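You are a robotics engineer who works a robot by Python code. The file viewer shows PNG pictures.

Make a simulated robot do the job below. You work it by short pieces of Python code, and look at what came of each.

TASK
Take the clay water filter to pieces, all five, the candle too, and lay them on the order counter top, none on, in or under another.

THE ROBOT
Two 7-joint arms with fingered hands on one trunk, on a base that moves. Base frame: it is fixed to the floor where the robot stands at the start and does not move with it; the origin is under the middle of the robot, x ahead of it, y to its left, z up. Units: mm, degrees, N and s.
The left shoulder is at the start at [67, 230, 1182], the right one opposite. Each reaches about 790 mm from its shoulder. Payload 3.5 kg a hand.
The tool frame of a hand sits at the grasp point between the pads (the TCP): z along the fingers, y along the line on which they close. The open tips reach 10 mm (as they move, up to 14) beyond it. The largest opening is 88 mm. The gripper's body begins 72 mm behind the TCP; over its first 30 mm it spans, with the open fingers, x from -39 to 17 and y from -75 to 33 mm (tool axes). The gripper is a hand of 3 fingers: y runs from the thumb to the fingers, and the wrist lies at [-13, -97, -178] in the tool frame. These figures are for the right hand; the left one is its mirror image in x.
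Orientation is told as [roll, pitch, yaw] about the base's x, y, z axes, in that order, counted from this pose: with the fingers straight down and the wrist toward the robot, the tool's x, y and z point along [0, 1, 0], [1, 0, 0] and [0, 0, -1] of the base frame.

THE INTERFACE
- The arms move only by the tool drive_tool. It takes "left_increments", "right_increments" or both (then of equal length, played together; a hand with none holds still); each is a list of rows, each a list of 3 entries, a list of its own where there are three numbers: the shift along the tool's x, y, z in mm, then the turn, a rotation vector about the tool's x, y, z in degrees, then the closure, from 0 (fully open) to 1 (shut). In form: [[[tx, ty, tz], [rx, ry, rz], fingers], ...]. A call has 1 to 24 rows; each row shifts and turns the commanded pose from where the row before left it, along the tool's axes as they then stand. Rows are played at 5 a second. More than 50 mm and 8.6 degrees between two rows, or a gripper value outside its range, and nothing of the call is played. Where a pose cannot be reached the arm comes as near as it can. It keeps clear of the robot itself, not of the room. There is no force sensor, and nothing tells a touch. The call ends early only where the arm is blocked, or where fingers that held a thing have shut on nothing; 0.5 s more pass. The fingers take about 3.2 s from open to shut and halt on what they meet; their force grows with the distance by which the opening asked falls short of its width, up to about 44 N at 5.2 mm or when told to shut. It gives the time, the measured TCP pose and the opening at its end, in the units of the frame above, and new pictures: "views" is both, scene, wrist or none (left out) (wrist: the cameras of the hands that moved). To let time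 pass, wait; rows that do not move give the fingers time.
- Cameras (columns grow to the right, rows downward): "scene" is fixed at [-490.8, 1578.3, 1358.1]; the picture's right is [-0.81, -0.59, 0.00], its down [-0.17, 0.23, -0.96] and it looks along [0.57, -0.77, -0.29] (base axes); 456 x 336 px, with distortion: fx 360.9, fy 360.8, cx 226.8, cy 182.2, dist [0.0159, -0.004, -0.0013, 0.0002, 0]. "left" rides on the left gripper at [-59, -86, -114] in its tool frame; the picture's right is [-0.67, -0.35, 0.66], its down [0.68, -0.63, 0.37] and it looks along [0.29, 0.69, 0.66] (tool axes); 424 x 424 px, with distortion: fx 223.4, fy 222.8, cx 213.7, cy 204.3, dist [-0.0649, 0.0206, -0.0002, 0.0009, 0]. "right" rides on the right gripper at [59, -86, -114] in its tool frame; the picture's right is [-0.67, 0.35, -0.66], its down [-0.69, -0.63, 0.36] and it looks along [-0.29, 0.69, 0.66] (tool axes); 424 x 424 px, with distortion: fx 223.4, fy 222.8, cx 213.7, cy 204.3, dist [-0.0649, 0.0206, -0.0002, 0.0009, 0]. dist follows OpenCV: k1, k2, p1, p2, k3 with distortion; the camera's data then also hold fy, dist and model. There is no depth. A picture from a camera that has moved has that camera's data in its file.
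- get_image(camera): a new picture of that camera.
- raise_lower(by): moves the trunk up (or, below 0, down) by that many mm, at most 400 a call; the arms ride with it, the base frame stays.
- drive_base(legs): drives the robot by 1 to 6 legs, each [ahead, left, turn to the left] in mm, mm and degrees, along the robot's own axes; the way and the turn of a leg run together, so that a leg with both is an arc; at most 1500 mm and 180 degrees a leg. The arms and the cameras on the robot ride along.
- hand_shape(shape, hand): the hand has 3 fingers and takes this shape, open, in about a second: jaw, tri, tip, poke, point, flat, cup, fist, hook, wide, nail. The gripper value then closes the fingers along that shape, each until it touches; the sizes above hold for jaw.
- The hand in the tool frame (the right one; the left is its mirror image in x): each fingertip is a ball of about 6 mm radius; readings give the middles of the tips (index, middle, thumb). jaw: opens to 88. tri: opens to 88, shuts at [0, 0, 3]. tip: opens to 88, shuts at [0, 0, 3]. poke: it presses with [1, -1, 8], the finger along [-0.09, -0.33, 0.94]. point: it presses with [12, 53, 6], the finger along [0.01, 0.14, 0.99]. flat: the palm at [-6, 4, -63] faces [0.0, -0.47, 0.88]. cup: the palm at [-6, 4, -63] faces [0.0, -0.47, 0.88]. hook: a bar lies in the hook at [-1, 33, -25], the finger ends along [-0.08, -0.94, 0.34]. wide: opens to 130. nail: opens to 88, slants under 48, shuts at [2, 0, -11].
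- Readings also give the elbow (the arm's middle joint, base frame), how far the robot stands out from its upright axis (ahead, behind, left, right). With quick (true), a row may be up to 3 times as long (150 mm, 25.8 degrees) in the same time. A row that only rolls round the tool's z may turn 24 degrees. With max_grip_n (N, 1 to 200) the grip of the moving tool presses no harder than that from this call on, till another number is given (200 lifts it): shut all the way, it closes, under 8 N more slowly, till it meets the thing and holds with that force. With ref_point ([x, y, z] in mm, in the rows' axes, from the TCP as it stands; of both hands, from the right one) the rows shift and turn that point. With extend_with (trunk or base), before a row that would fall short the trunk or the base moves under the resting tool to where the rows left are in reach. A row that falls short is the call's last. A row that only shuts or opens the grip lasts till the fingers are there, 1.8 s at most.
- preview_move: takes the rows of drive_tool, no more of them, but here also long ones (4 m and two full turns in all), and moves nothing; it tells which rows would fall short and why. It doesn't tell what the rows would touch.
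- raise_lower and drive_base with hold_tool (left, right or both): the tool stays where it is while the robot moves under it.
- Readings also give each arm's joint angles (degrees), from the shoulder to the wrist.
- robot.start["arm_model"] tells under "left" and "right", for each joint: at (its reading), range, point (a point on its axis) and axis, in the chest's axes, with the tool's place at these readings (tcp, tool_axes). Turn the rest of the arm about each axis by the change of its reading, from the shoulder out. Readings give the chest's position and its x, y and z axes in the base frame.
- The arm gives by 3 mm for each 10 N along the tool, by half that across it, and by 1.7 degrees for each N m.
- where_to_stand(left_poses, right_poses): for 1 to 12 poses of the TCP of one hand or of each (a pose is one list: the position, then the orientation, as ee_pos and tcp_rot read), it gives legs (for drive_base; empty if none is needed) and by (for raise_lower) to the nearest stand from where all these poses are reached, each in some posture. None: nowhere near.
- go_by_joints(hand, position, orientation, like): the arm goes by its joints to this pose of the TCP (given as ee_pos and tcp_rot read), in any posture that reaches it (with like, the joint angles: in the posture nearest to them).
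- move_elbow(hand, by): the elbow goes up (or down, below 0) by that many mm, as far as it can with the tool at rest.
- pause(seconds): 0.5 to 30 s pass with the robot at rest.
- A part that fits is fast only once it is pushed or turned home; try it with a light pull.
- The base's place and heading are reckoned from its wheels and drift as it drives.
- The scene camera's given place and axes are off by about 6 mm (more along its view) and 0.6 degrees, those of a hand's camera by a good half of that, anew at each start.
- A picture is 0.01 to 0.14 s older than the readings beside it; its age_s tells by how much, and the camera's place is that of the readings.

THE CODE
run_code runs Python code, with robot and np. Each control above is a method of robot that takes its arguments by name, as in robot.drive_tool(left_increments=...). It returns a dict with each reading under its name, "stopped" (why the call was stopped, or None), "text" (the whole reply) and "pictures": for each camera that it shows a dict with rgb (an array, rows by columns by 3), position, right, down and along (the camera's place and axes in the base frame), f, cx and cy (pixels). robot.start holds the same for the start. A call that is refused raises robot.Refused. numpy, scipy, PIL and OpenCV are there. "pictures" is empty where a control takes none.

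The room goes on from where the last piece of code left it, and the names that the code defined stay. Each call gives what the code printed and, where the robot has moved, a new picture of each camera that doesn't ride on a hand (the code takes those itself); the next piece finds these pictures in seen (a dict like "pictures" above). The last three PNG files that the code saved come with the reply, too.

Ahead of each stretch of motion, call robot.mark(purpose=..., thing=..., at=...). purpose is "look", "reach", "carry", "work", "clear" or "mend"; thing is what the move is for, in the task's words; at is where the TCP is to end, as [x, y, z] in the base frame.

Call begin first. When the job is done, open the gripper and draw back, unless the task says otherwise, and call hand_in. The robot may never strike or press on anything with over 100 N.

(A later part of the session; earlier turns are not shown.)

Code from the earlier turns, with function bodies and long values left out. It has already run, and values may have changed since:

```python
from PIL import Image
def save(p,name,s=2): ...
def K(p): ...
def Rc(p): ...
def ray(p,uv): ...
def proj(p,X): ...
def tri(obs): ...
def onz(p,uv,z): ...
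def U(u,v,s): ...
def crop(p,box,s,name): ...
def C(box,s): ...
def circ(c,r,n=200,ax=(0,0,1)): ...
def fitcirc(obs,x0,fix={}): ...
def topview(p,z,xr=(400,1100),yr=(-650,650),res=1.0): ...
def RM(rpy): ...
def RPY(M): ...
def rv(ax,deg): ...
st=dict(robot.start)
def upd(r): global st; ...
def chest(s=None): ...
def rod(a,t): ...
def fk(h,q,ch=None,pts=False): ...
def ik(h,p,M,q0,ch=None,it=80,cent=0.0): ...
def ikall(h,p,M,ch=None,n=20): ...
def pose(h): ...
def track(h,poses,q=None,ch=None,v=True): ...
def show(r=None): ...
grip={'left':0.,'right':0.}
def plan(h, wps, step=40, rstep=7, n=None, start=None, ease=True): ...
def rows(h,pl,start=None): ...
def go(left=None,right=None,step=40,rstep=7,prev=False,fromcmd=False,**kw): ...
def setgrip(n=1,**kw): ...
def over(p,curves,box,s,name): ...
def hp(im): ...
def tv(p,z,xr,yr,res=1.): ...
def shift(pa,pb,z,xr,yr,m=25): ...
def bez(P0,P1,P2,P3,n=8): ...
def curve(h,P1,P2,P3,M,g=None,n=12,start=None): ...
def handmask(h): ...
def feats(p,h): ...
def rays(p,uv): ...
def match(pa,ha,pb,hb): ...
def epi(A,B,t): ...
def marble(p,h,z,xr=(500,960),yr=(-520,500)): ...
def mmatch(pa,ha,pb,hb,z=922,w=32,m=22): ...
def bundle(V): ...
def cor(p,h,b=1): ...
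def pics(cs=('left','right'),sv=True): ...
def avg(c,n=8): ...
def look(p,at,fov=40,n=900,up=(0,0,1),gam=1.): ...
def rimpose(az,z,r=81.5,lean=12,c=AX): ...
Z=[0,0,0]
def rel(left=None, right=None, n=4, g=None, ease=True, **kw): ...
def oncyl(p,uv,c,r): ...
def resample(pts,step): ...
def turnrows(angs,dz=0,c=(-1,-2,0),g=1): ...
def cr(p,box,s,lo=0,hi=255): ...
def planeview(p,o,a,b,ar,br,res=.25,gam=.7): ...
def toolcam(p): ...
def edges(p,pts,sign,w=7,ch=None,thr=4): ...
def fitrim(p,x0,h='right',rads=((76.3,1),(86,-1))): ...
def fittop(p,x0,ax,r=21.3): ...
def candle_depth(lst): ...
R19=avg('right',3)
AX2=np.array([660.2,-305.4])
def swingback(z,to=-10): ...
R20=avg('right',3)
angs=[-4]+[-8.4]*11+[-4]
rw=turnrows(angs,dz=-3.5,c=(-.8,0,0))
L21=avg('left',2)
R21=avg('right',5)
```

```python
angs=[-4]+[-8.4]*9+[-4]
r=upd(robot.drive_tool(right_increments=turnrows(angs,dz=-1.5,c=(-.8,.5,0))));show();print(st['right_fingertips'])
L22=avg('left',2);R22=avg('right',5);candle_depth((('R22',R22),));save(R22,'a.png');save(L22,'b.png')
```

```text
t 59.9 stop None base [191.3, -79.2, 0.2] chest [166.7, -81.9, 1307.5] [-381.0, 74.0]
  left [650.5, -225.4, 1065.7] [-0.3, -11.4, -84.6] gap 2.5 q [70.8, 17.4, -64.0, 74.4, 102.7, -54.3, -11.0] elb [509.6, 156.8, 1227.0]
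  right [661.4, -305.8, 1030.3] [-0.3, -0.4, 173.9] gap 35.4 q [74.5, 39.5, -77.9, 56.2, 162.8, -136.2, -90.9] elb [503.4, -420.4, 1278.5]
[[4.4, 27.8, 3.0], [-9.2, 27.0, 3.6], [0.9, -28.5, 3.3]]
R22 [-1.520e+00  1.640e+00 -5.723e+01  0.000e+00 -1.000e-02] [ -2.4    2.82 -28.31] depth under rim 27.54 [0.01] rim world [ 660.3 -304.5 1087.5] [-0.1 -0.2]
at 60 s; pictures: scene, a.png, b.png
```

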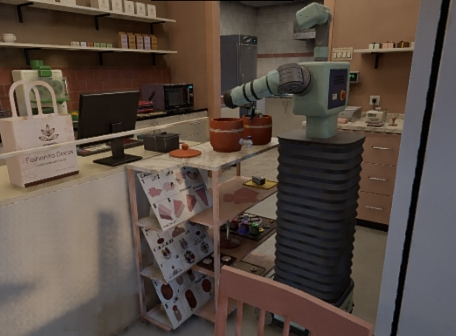

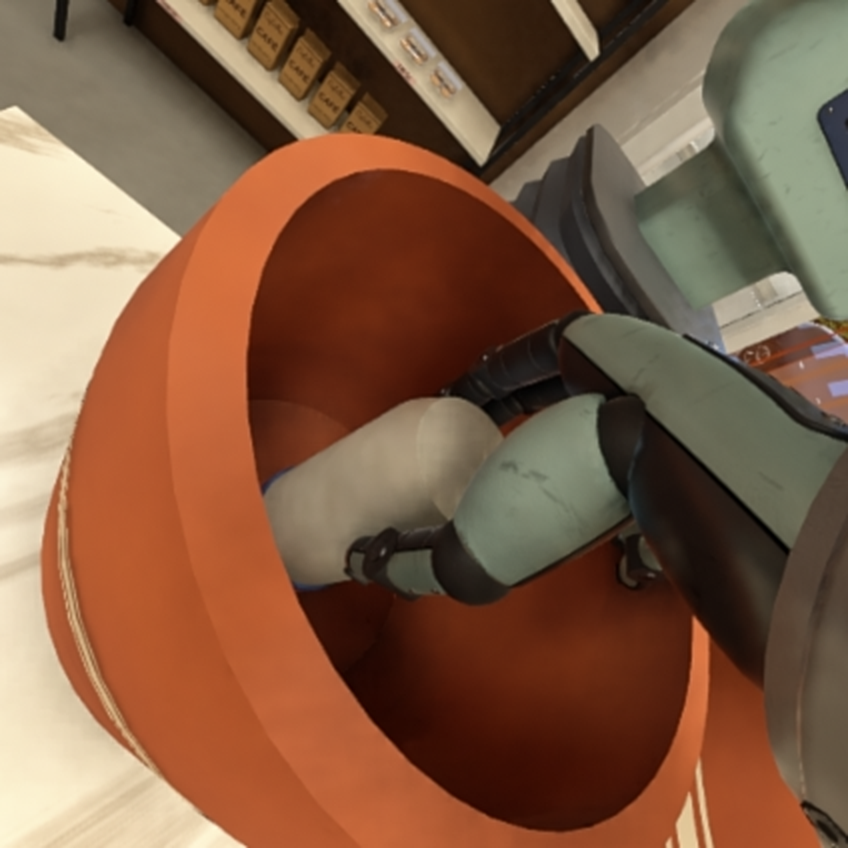

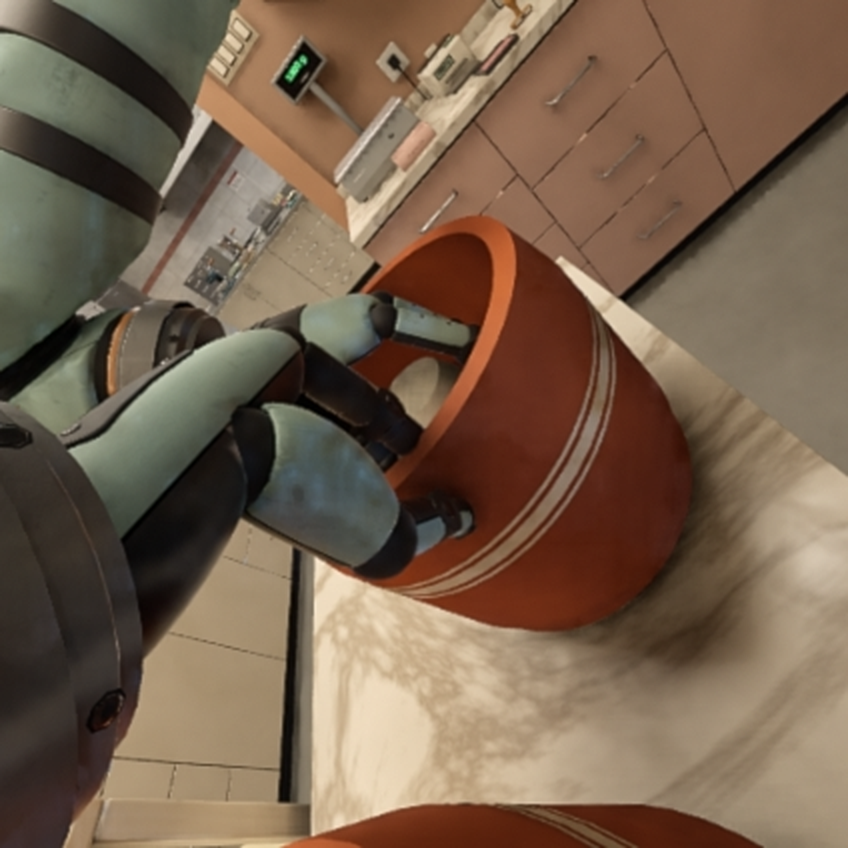

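```python
r=upd(robot.drive_tool(right_increments=[[[0,0,2.5],Z,1],[Z,Z,.28]]));grip['right']=.28;show()
AX2=np.array([661.2,-306.4])
r=swingback(1029.5);show()
R23=avg('right',3);candle_depth((('R23',R23),));save(R23,'a.png')
```

```text
t 61.6 stop None base [191.3, -79.2, 0.2] chest [166.3, -82.3, 1307.6] [-381.0, 74.0]
  left [650.5, -225.5, 1065.7] [-0.3, -11.3, -84.7] gap 2.5 q [70.8, 17.4, -64.0, 74.3, 102.8, -54.4, -11.2] elb [509.6, 156.8, 1227.0]
  right [661.2, -307.1, 1031.8] [0.1, -0.4, 174.0] gap 64.3 q [74.7, 39.4, -78.0, 55.7, 162.8, -136.6, -90.9] elb [503.0, -422.0, 1276.2]
t 64.4 stop None base [191.3, -79.2, 0.2] chest [165.9, -82.9, 1308.1] [-381.0, 74.0]
  left [650.5, -225.5, 1065.7] [-0.3, -11.3, -84.7] gap 2.4 q [70.8, 17.3, -63.9, 74.2, 102.9, -54.4, -11.3] elb [509.6, 156.8, 1227.0]
  right [660.7, -304.8, 1029.1] [0.1, 0.1, -10.1] gap 63.6 q [63.2, 64.8, -76.2, 116.6, 63.2, -83.8, 111.7] elb [423.2, -540.5, 1283.6]
R23 [ -2.02   1.39 -57.08  -0.    -0.  ] [ -3.16   3.14 -28.07] depth under rim 27.31 [0.13] rim world [ 661.8 -307.1 1086.2] [ 0.2 -0. ]
at 64 s; pictures: scene, a.png
```

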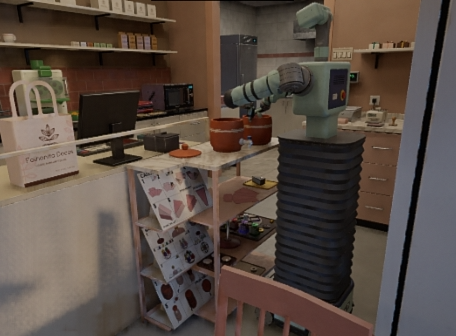

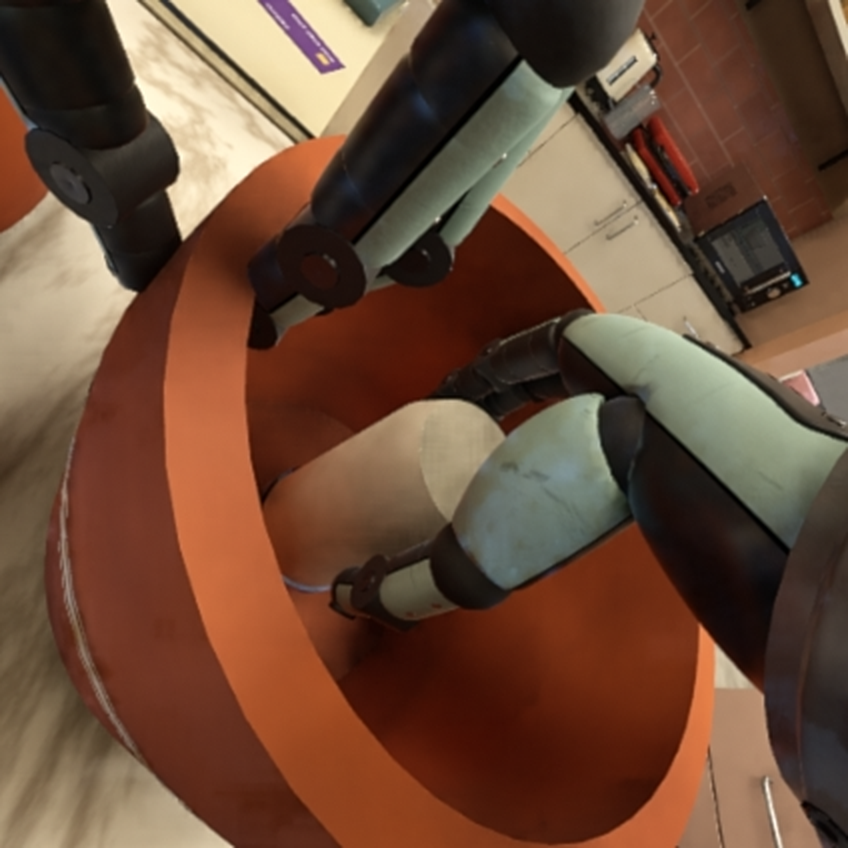

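```python
def depth(p):
    pt=toolcam(p);x,e=fitrim(pt,[0,-1,-57,0,0]);ax=np.r_[x[3:],1]
    c,T,res=fittop(pt,[-2,3,-28],ax);o=pt['position'];sol=np.linalg.lstsq(np.c_[c-o,-ax],x[:3]-o,rcond=None)
    print('depth',sol[0][1].round(2),'top',c.round(1),'rim',x[:3].round(1),(p['tool'][0]+p['tool'][1]@x[:3]).round(1),np.degrees(p['tool'][1]@[-x[3],-x[4],-1])[:2].round(1));return sol[0][1]
r=upd(robot.drive_tool(right_increments=[[[-1.0,1.0,0],Z,.33],[Z,Z,1]],max_grip_n=30));grip['right']=1;show();print(st['right_fingertips'])
r=upd(robot.drive_tool(right_increments=turnrows([-4]+[-8.4]*11+[-4],dz=-4.5,c=(-.8,0,0))));show();print(st['right_fingertips'])
R24=avg('right',5);d=depth(R24)
if d>26.0 and not r['stopped']:
    r=upd(robot.drive_tool(right_increments=turnrows([-4]+[-8.4]*9+[-4],dz=-1,c=(-.8,.5,0))));show();print(st['right_fingertips'])
    R24=avg('right',5);d=depth(R24)
save(R24,'a.png');L24,=pics(['left'])
```

```text
t 66.3 stop None base [191.3, -79.2, 0.2] chest [165.9, -82.9, 1308.1] [-381.0, 74.0]
  left [650.5, -225.4, 1065.7] [-0.3, -11.3, -84.7] gap 2.4 q [70.8, 17.3, -63.9, 74.2, 102.9, -54.4, -11.3] elb [509.6, 156.8, 1227.0]
  right [662.4, -306.0, 1028.7] [0.0, 0.2, -9.9] gap 37.7 q [63.1, 64.8, -76.2, 116.3, 63.2, -83.5, 111.2] elb [423.2, -540.5, 1283.6]
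[[5.4, 26.0, 3.1], [-9.9, 25.0, 2.3], [0.0, -29.9, 2.9]]
t 69.2 stop None base [191.3, -79.2, 0.2] chest [165.6, -82.5, 1307.1] [-381.0, 74.0]
  left [649.8, -224.5, 1067.2] [-0.4, -11.3, -84.7] gap 2.5 q [70.9, 17.4, -64.0, 74.4, 102.7, -54.3, -11.0] elb [509.6, 156.8, 1227.0]
  right [660.8, -306.4, 1030.8] [0.1, 0.0, 90.3] gap 35.0 q [61.8, 63.6, -69.8, 86.0, 138.7, -69.1, -50.0] elb [426.4, -536.8, 1277.2]
[[6.4, 26.4, 3.9], [-9.3, 25.9, 4.0], [0.6, -29.5, 3.3]]
depth 26.56 top [ -0.5   2.8 -28.4] rim [  0.6   1.  -56.6] [ 660.3 -305.4 1087.4] [-0.1 -0. ]
t 71.8 stop None base [191.3, -79.2, 0.2] chest [165.4, -82.8, 1307.2] [-381.0, 74.0]
  left [650.1, -226.6, 1067.8] [-0.3, -11.3, -84.5] gap 2.4 q [70.9, 17.3, -64.1, 74.3, 102.6, -54.3, -10.8] elb [509.6, 156.8, 1227.0]
  right [661.1, -307.5, 1030.8] [0.0, -0.1, 174.0] gap 34.4 q [73.7, 39.3, -75.8, 56.2, 162.1, -138.0, -89.2] elb [502.6, -423.9, 1271.6]
[[6.4, 26.4, 3.9], [-9.3, 25.9, 4.0], [0.0, -28.8, 2.5]]
depth 25.99 top [ -1.8  -0.  -28.6] rim [ -0.9  -1.3 -55.9] [ 662.6 -306.8 1086.7] [-0.  -0.1]
at 72 s; pictures: scene, a.png, left.png
```

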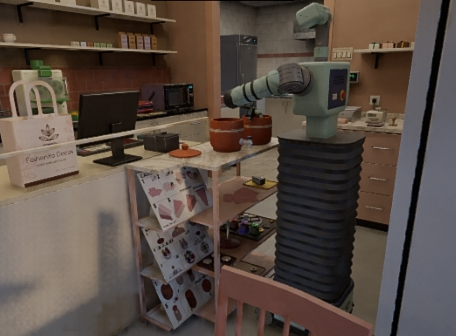

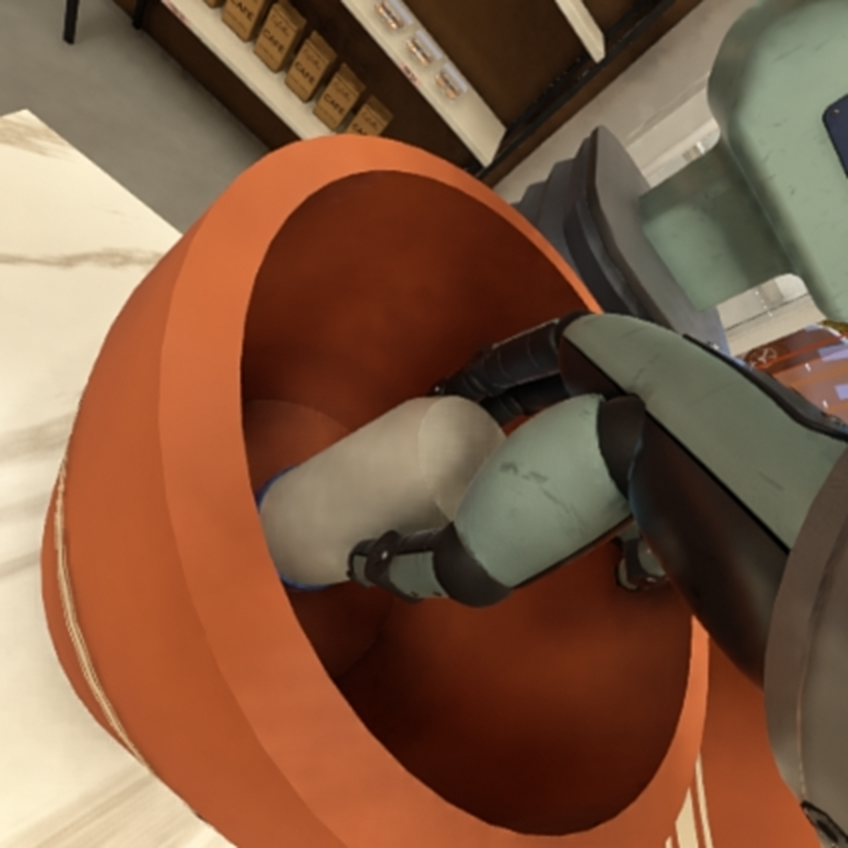

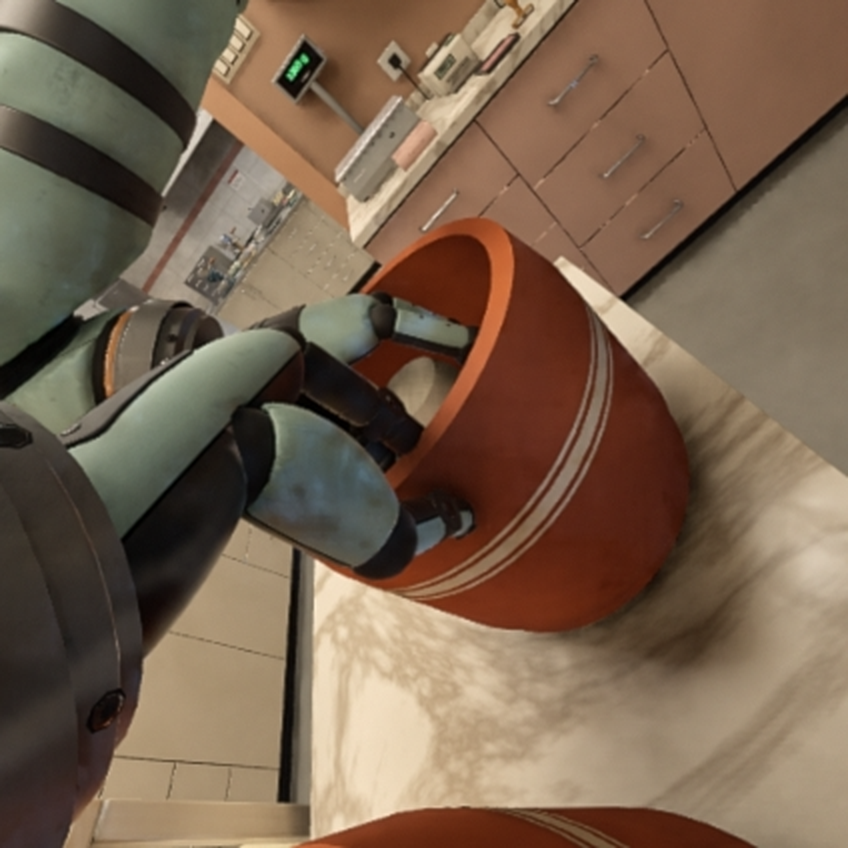

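```python
def stroke(d0,z):
    global AX2,Rk
    r=upd(robot.drive_tool(right_increments=[[[0,0,3.5],Z,1],[Z,Z,.28]]));grip['right']=.28;print('open',st['right_ee_pos'])
    r=swingback(z);show()
    Rk=avg('right',3);d=depth(Rk);x,_=fitrim(toolcam(Rk),[0,-1,-57,0,0])
    if r['stopped'] or abs(d-d0)>1 or np.hypot(*x[:2])>6:print('check');return
    r=upd(robot.drive_tool(right_increments=[[[round(x[0]+.8,1),round(x[1]-.2,1),0],Z,.33],[Z,Z,1]],max_grip_n=30));grip['right']=1;print(st['right_ee_pos'],st['right_fingertips'])
    r=upd(robot.drive_tool(right_increments=turnrows([-4]+[-8.4]*11+[-4],dz=-4.5,c=(-.8,0,0))));show();print(st['right_fingertips'])
    Rk=avg('right',5);d1=depth(Rk)
    if d1>d-1.4 and not r['stopped']:
        r=upd(robot.drive_tool(right_increments=turnrows([-4]+[-8.4]*9+[-4],dz=-1,c=(-.8,.5,0))));show();print(st['right_fingertips'])
        Rk=avg('right',5);d1=depth(Rk)
AX2=np.array([662,-306.6])
stroke(26,1030)
save(Rk,'a.png');L25,=pics(['left'])
```

```text
open [663.4, -307.6, 1031.5]
t 76.6 stop None base [191.3, -79.2, 0.2] chest [165.8, -83.4, 1306.4] [-381.0, 74.0]
  left [650.1, -226.6, 1067.8] [-0.3, -11.3, -84.4] gap 2.4 q [71.0, 17.4, -63.9, 74.4, 102.8, -54.4, -10.9] elb [506.6, 158.1, 1224.7]
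  right [660.3, -305.9, 1032.4] [-0.2, 0.0, -9.9] gap 61.7 q [66.5, 65.5, -79.7, 117.2, 63.5, -82.5, 112.9] elb [424.7, -540.7, 1295.5]
depth 25.81 top [ -1.4   3.8 -28.4] rim [ -0.5   2.1 -55.8] [ 662.3 -306.5 1088.2] [0.1 0.2]
[661.6, -305.0, 1031.1] [[6.5, 28.5, 3.0], [-10.1, 28.1, 2.9], [-0.2, -27.1, 2.9]]
t 81.4 stop None base [191.3, -79.2, 0.2] chest [167.0, -83.5, 1305.7] [-381.0, 74.0]
  left [649.7, -225.9, 1065.6] [-0.3, -11.3, -84.5] gap 2.3 q [71.0, 17.7, -63.9, 74.8, 102.8, -54.5, -10.7] elb [504.8, 160.8, 1223.7]
  right [661.1, -306.3, 1032.1] [0.0, 0.1, 90.6] gap 35.5 q [64.4, 64.1, -72.9, 86.0, 140.4, -68.2, -51.0] elb [427.5, -537.6, 1284.1]
[[5.0, 28.7, 3.7], [-10.1, 28.1, 2.9], [-0.2, -27.1, 2.9]]
depth 25.09 top [ -3.2   3.1 -28.4] rim [ -1.9   0.8 -55.6] [ 663.  -305.4 1087.7] [-0.2  0.1]
t 84.0 stop None base [191.3, -79.2, 0.2] chest [167.2, -83.2, 1305.9] [-381.0, 74.0]
  left [649.6, -225.7, 1065.6] [-0.3, -11.3, -84.5] gap 2.5 q [71.0, 17.6, -64.0, 74.7, 102.7, -54.4, -10.7] elb [508.0, 158.6, 1225.2]
  right [664.0, -306.2, 1033.4] [-0.1, -0.3, 173.8] gap 35.5 q [75.1, 39.3, -77.8, 55.3, 163.6, -137.4, -90.2] elb [505.7, -417.2, 1276.6]
[[6.2, 28.4, 3.5], [-10.0, 28.4, 5.1], [-0.2, -27.1, 2.9]]
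depth 24.43 top [ -2.6   3.  -28.2] rim [ -1.6   1.4 -54.3] [ 663.1 -304.6 1087.7] [0.  0.3]
at 84 s; pictures: scene, a.png, left.png
```

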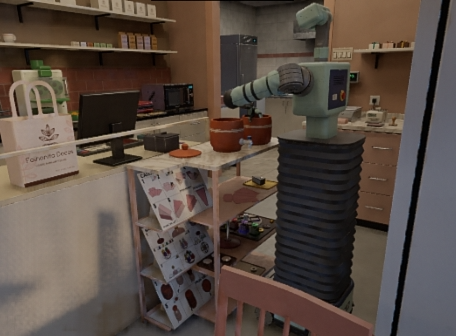

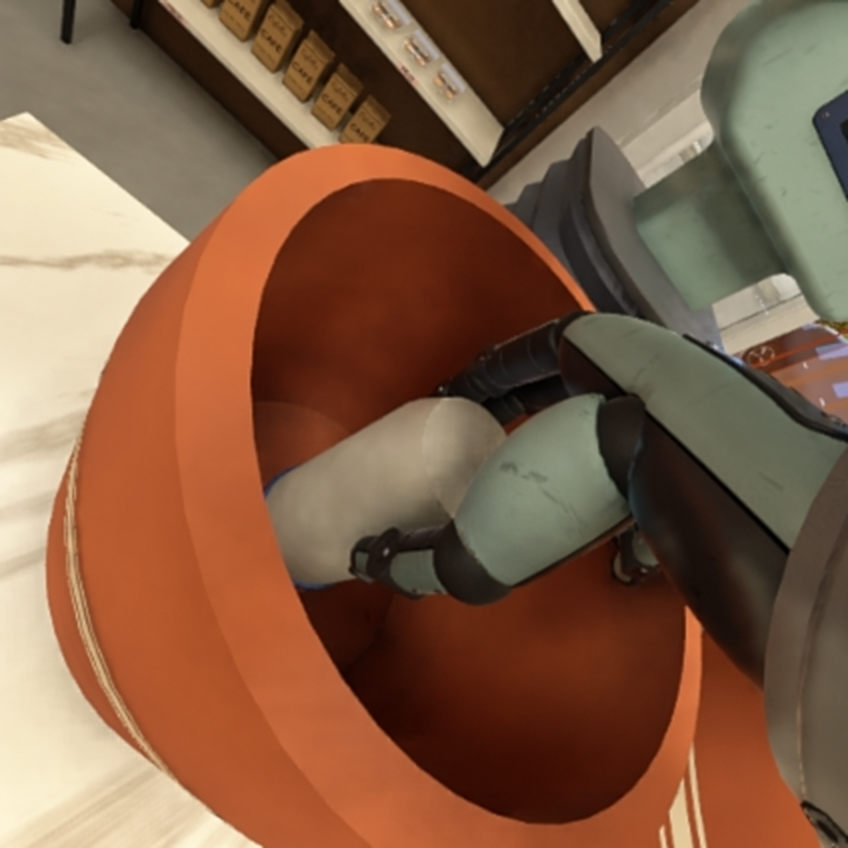

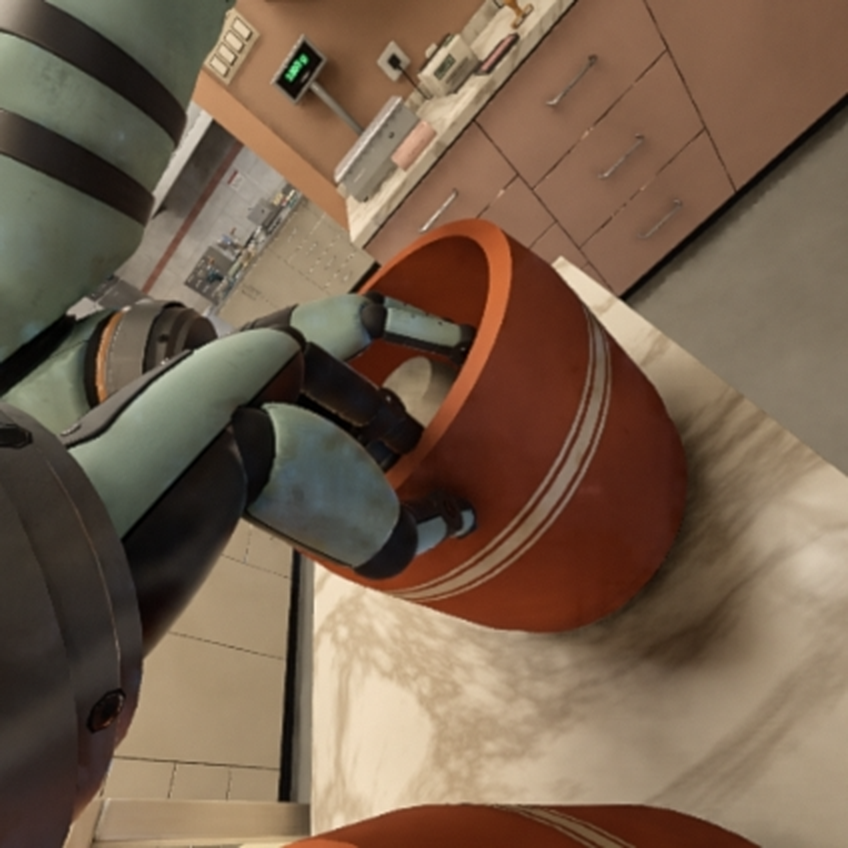

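```python
AX2=np.array([663.2,-305.5])
stroke(24.4,1031.5)
save(Rk,'a.png');L26,=pics(['left'])
```

```text
open [663.9, -306.5, 1032.3]
t 88.5 stop None base [191.3, -79.2, 0.2] chest [165.8, -84.1, 1304.9] [-381.0, 74.0]
  left [650.1, -225.4, 1067.3] [-0.3, -11.3, -84.5] gap 2.5 q [71.1, 17.5, -63.9, 74.5, 102.9, -54.5, -10.8] elb [507.1, 158.7, 1223.1]
  right [662.8, -304.2, 1031.8] [0.1, 0.3, -10.0] gap 65.7 q [69.2, 65.6, -82.7, 116.9, 63.7, -81.0, 113.8] elb [431.2, -536.4, 1303.6]
depth 24.23 top [ -3.2   2.9 -30. ] rim [ -2.    1.1 -55.8] [ 663.8 -306.6 1087.6] [ 0.1 -0. ]
[663.3, -306.4, 1030.2] [[6.4, 27.0, 2.5], [-9.9, 26.6, 2.9], [0.6, -29.1, 2.9]]
t 93.4 stop None base [191.3, -79.2, 0.2] chest [167.7, -84.0, 1305.6] [-381.0, 74.0]
  left [650.0, -225.0, 1067.3] [-0.3, -11.3, -84.5] gap 1.9 q [71.0, 17.6, -63.9, 74.7, 102.8, -54.4, -10.8] elb [507.5, 159.6, 1227.1]
  right [662.2, -306.6, 1033.6] [0.1, -0.3, 90.2] gap 34.9 q [64.8, 64.2, -73.7, 85.9, 141.3, -67.5, -51.8] elb [429.1, -534.3, 1289.0]
[[6.1, 26.9, 4.7], [-9.2, 26.0, 4.5], [0.4, -27.4, 3.2]]
depth 23.54 top [  0.1   3.8 -29.1] rim [  1.3   1.9 -54.5] [ 661.  -305.  1088.1] [-0.2  0.2]
t 95.9 stop None base [191.3, -79.2, 0.2] chest [167.4, -82.9, 1307.7] [-381.0, 74.0]
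  left [650.4, -225.0, 1067.8] [-0.3, -11.3, -84.4] gap 1.9 q [70.9, 17.5, -64.0, 74.6, 102.6, -54.3, -10.7] elb [507.5, 159.6, 1227.1]
  right [663.1, -305.0, 1033.6] [-0.1, -0.2, 174.1] gap 35.1 q [74.2, 39.2, -75.7, 55.6, 163.1, -139.0, -88.8] elb [503.5, -420.0, 1274.6]
[[3.8, 27.5, 2.8], [-7.5, 26.8, 4.3], [-0.5, -27.4, 1.8]]
depth 22.94 top [ -1.1   1.2 -29. ] rim [ -0.2  -0.2 -53.4] [ 663.5 -304.9 1087. ] [-0.   0.4]
at 96 s; pictures: scene, a.png, left.png
```

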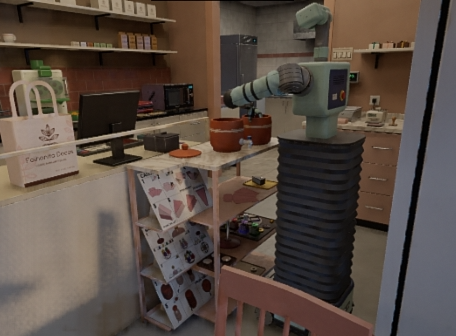

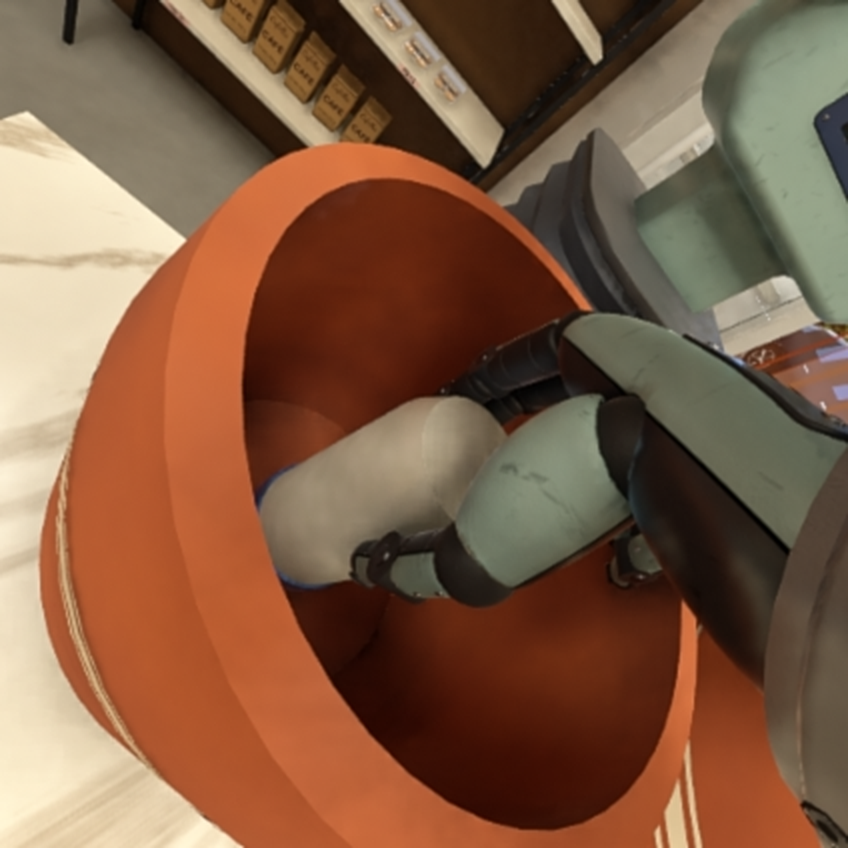

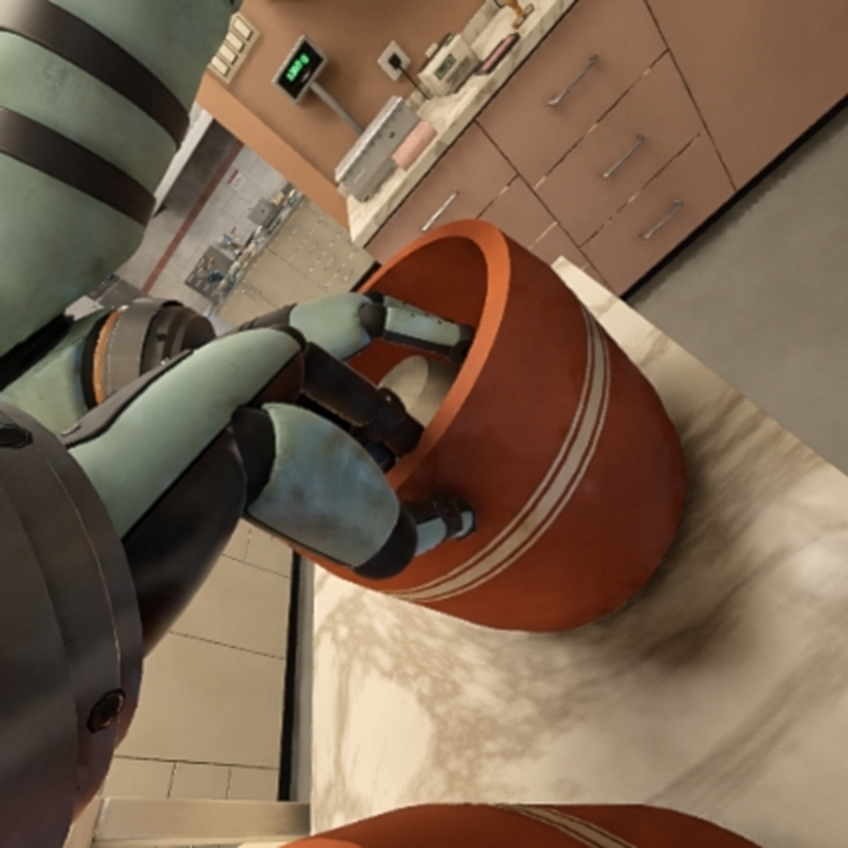

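```python
AX2=np.array([663.4,-305.5])
stroke(22.9,1033)
save(Rk,'a.png');L27,=pics(['left'])
```

```text
open [663.8, -306.4, 1033.3]
t 100.3 stop None base [191.3, -79.2, 0.2] chest [165.1, -83.6, 1308.6] [-381.0, 74.0]
  left [649.6, -225.1, 1067.1] [-0.2, -11.2, -84.7] gap 1.9 q [70.7, 17.3, -64.0, 74.1, 102.8, -54.3, -11.3] elb [506.6, 156.8, 1222.5]
  right [662.8, -305.0, 1033.2] [0.1, 0.0, -9.9] gap 63.3 q [65.2, 65.2, -78.0, 116.6, 63.8, -82.9, 111.9] elb [424.8, -538.3, 1292.2]
depth 22.71 top [ -2.4   2.2 -29.9] rim [ -1.3   0.7 -54. ] [ 663.3 -306.5 1087.2] [0.  0.2]
[660.9, -305.5, 1032.1] [[4.8, 27.3, 2.4], [-11.0, 26.9, 2.7], [0.1, -28.1, 2.2]]
t 105.2 stop None base [191.2, -79.2, 0.2] chest [165.9, -83.5, 1307.1] [-381.0, 74.0]
  left [649.4, -224.7, 1067.1] [-0.2, -11.2, -84.7] gap 1.9 q [70.8, 17.5, -64.0, 74.5, 102.8, -54.4, -11.0] elb [506.6, 161.6, 1223.9]
  right [663.6, -306.2, 1034.5] [0.2, -0.2, 90.4] gap 35.8 q [62.8, 63.4, -70.3, 85.2, 140.0, -70.0, -50.1] elb [427.9, -533.8, 1284.2]
[[5.6, 27.2, 3.9], [-9.0, 27.1, 2.9], [1.4, -27.4, 2.8]]
depth 23.74 top [ -0.1   1.3 -29. ] rim [  0.3  -0.1 -53.9] [ 663.4 -306.5 1088.4] [-1.7  0.9]
t 107.9 stop None base [191.3, -79.2, 0.2] chest [166.5, -84.9, 1306.9] [-381.0, 74.0]
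  left [649.4, -224.9, 1067.1] [-0.3, -11.3, -84.7] gap 1.9 q [70.9, 17.4, -64.0, 74.5, 102.8, -54.4, -10.9] elb [507.4, 158.0, 1225.3]
  right [664.7, -306.8, 1039.1] [0.2, 0.0, 174.0] gap 35.8 q [74.9, 39.3, -76.3, 55.7, 163.7, -139.2, -88.2] elb [503.0, -420.8, 1274.8]
[[5.8, 26.7, 3.5], [-9.6, 27.6, 2.3], [-2.0, -28.0, 1.6]]
depth 19.33 top [ -2.4   3.9 -27.2] rim [  0.5   2.6 -48.6] [ 662.1 -306.9 1087.7] [-0.2 -0.4]
at 108 s; pictures: scene, a.png, left.png
```

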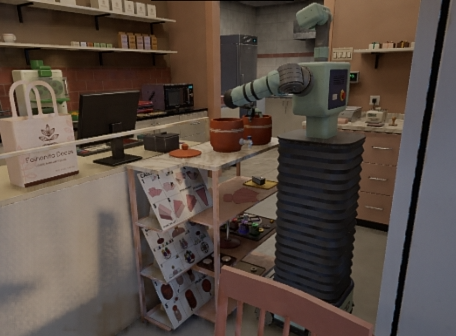

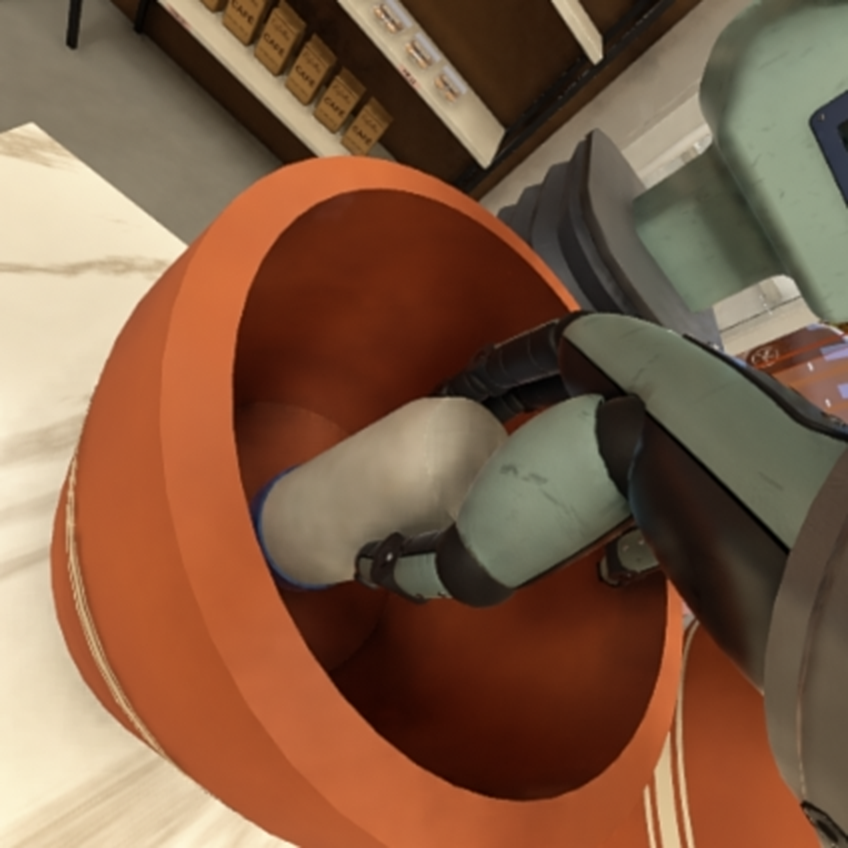

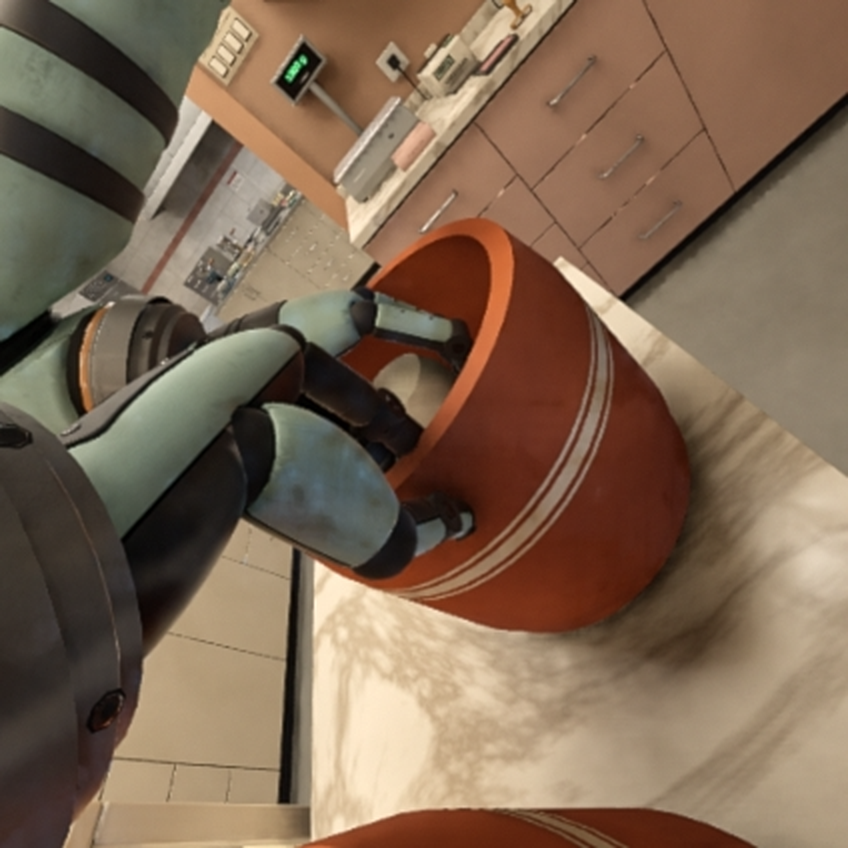

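```python
p=pose('right')[0]
for w in ([(p+[0,0,12],RM([0,0,174]))],
          [(p+[0,0,12],RM([0,0,172])),(p+[0,-3,70],RM([0,0,145])),(p+[0,-8,125],RM([0,0,130])),(p+[0,-15,185],RM([0,0,100]))],
          [(p+[0,0,12],RM([0,0,168])),(p+[0,-5,70],RM([0,0,135])),(p+[0,-12,125],RM([0,0,115])),(p+[0,-15,185],RM([0,0,80]))]):
    go(right=w,prev=True,step=20)
track('right',w);
```

```text
1 rows right hand would fall short: row 1 (row 1: joint 5 at its end (1 is at the shoulder); short by 8.0 mm and 0.0 degrees; another posture of the arm reaches the last pose; with extend_with the robot looks for a place from which the rows are in reach)
right fingertips at the last pose, as now bent (base frame): [[637.0, -310.0, 1048.0], [638.0, -295.0, 1048.0], [693.0, -308.0, 1049.0]]
13 rows right hand would fall short: row 1, 2, 3, 4, 6, 7, 8 (row 1: joint 5 at its end (1 is at the shoulder); short by 7.0 mm and 1.0 degrees; another posture of the arm reaches the last pose; with extend_with the robot looks for a place from which the rows are in reach)
right fingertips at the last pose, as now bent (base frame): [[654.0, -296.0, 1221.0], [669.0, -293.0, 1221.0], [672.0, -349.0, 1222.0]]
15 rows right hand would fall short: row 2 (row 2: joint 5 at its end (1 is at the shoulder); short by 13.0 mm and 7.0 degrees; another posture of the arm reaches the last pose; with extend_with the robot looks for a place from which the rows are in reach)
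right fingertips at the last pose, as now bent (base frame): [[663.0, -294.0, 1221.0], [678.0, -296.0, 1221.0], [662.0, -350.0, 1222.0]]
right [ 665. -307. 1051.] [  0.   0. 168.] q [  69.   39.  -62.   56.  163. -149.  -74.] err 4.6 marg 1 elb [ 498. -429. 1255.]
right [ 665. -312. 1109.] [  0.   0. 135.] q [  69.   50.  -57.   66.  162. -128.  -56.] err 7.1 marg 2 elb [ 477. -481. 1279.]
right [ 665. -319. 1164.] [  0.   0. 115.] q [  69.   58.  -53.   75.  159. -116.  -43.] err 0.0 marg 5 elb [ 456. -513. 1302.]
right [ 665. -322. 1224.] [ 0.  0. 80.] q [ 66.  68. -42.  90. 143. -97. -14.] err 0.0 marg 21 elb [ 420. -551. 1316.]
at 108 s; pictures: scene
```

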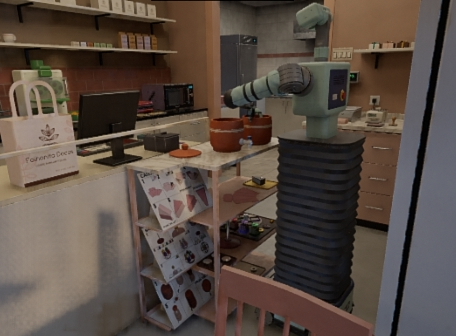

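```python
w=[(p+[0,0,5],RM([0,0,164])),(p+[0,0,16],RM([0,0,148])),(p+[0,-6,42],RM([0,0,130])),(p+[0,-15,82],RM([0,0,112])),(p+[0,-18,132],RM([0,0,92])),(p+[0,-18,190],RM([0,0,68]))]
r=go(right=w,prev=True,step=24,rstep=8)
if r['text'].startswith('every'):
    robot.mark(purpose='carry',thing='candle',at=(p+[0,-18,190]).round().tolist())
    r=go(right=w[:2],step=24,rstep=8);show()
    R28=avg('right',2);x,e=fitrim(toolcam(R28),[0,0,-(1087-st['right_ee_pos'][2]),0,0]);zz=(R28['tool'][0]+R28['tool'][1]@x[:3]);print(zz,e)
    if abs(zz[2]-1087)<3 and not r['stopped']:
        r=go(right=w[2:],step=24,rstep=8,fromcmd=True);show()
    L28,R28,S28=pics(['left','right','scene']);save(look(S28,[660,-250,1130],18,gam=.7),'scene.png',1)
```

```text
15 rows every row is in reach
right fingertips at the last pose, as now bent (base frame): [[669.0, -298.0, 1226.0], [683.0, -302.0, 1226.0], [656.0, -352.0, 1227.0]]
t 109.5 stop None base [191.3, -79.2, 0.2] chest [167.2, -83.4, 1306.3] [-381.0, 74.0]
  left [649.4, -224.9, 1067.1] [-0.3, -11.3, -84.6] gap 1.9 q [71.0, 17.5, -63.9, 74.6, 102.8, -54.5, -10.8] elb [506.6, 160.7, 1223.5]
  right [664.3, -307.9, 1055.3] [0.2, -0.3, 147.7] gap 35.6 q [71.8, 46.0, -70.2, 60.8, 162.2, -125.8, -74.1] elb [489.8, -455.3, 1277.8]
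[ 663.0679605  -306.44106164 1087.68596264] 0.20474096022590757
t 112.1 stop None base [191.3, -79.2, 0.2] chest [164.8, -83.9, 1307.7] [-381.0, 74.0]
  left [649.4, -224.9, 1067.1] [-0.2, -11.3, -84.8] gap 1.9 q [70.7, 17.4, -63.9, 74.2, 102.9, -54.4, -11.3] elb [505.2, 157.1, 1225.5]
  right [664.7, -324.4, 1229.4] [0.0, -0.2, 68.0] gap 35.6 q [79.8, 78.5, -65.4, 96.1, 142.4, -75.7, -14.6] elb [389.4, -562.4, 1378.3]
at 112 s; pictures: scene, left.png, right.png, scene.png
```

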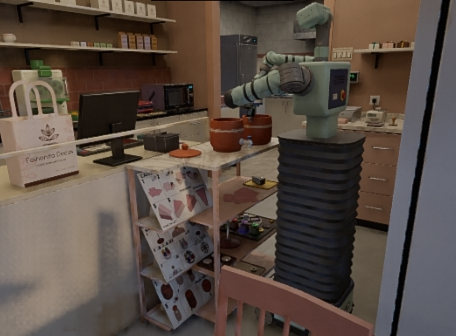

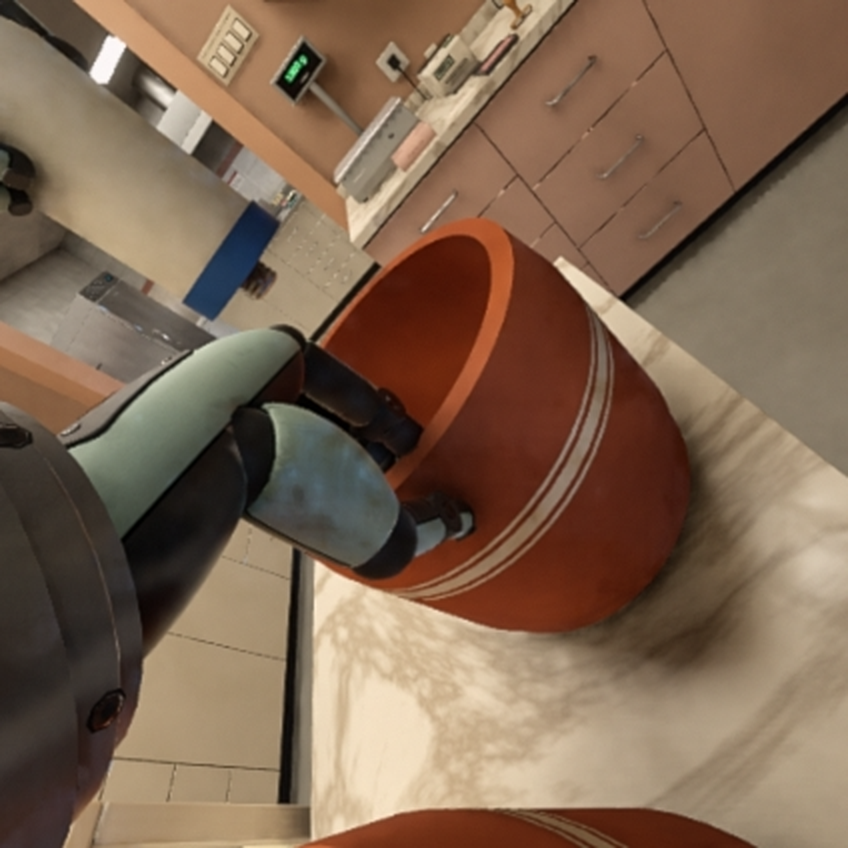

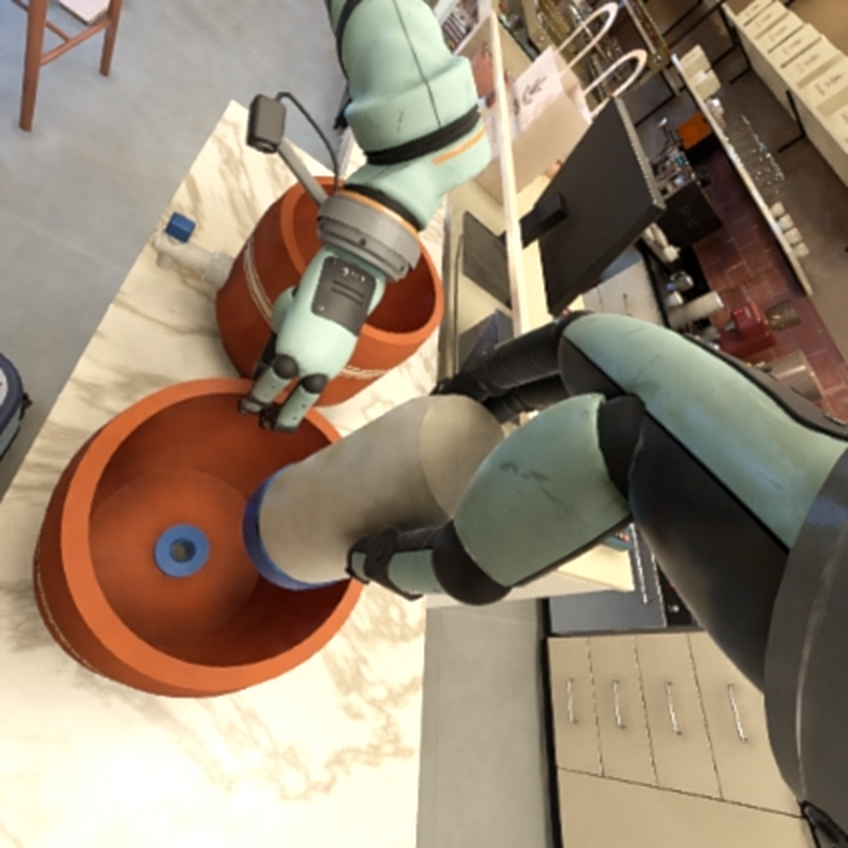

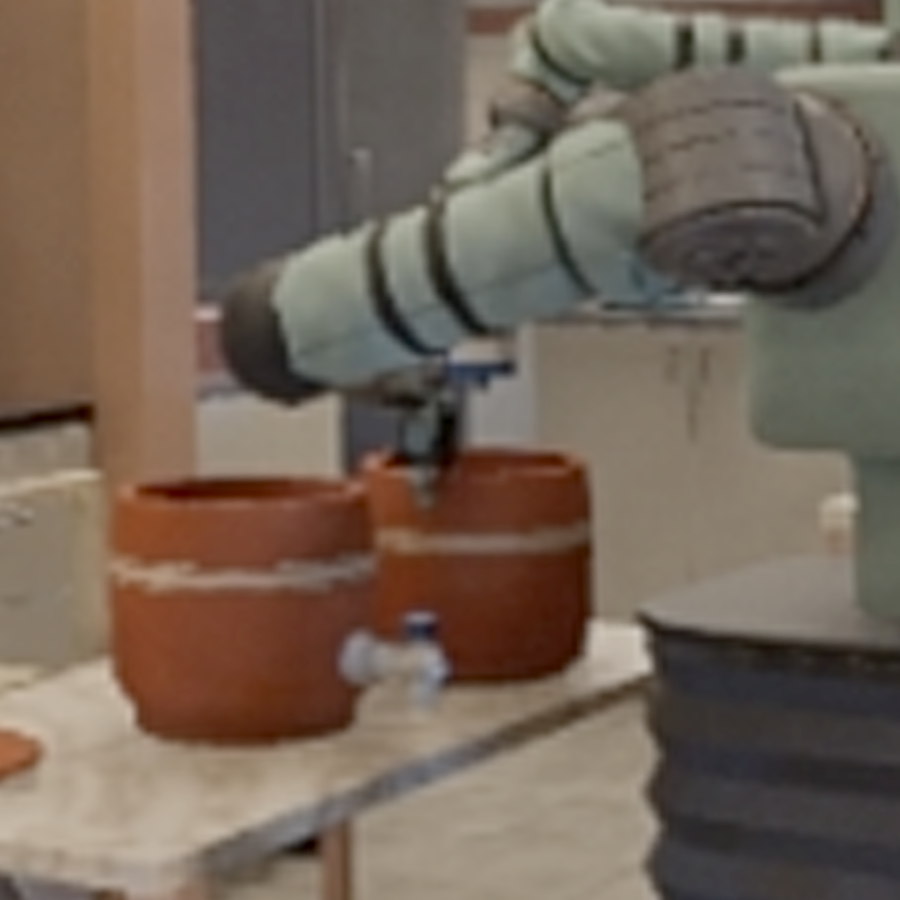

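```python
L28=avg('left',6);R28=avg('right',8)
save(look(R28,[663,-306,940],16,up=(1,0,0),gam=.8),'a.png',1)
pr,Mr=R28['tool'];a=pr-L28['position'];a[2]=0;a/=np.linalg.norm(a);side=np.cross(a,[0,0,1]);print(side)
Image.fromarray(planeview(L28,pr,side,np.array([0,0,-1.]),(-60,60),(-40,120),res=.18)).save('b.png')
save(look(R28,[580,-50,990],18,gam=1.2),'c.png',1)
```

```text
[-0.92188318 -0.38746793  0.        ]
at 112 s; pictures: a.png, b.png, c.png
```

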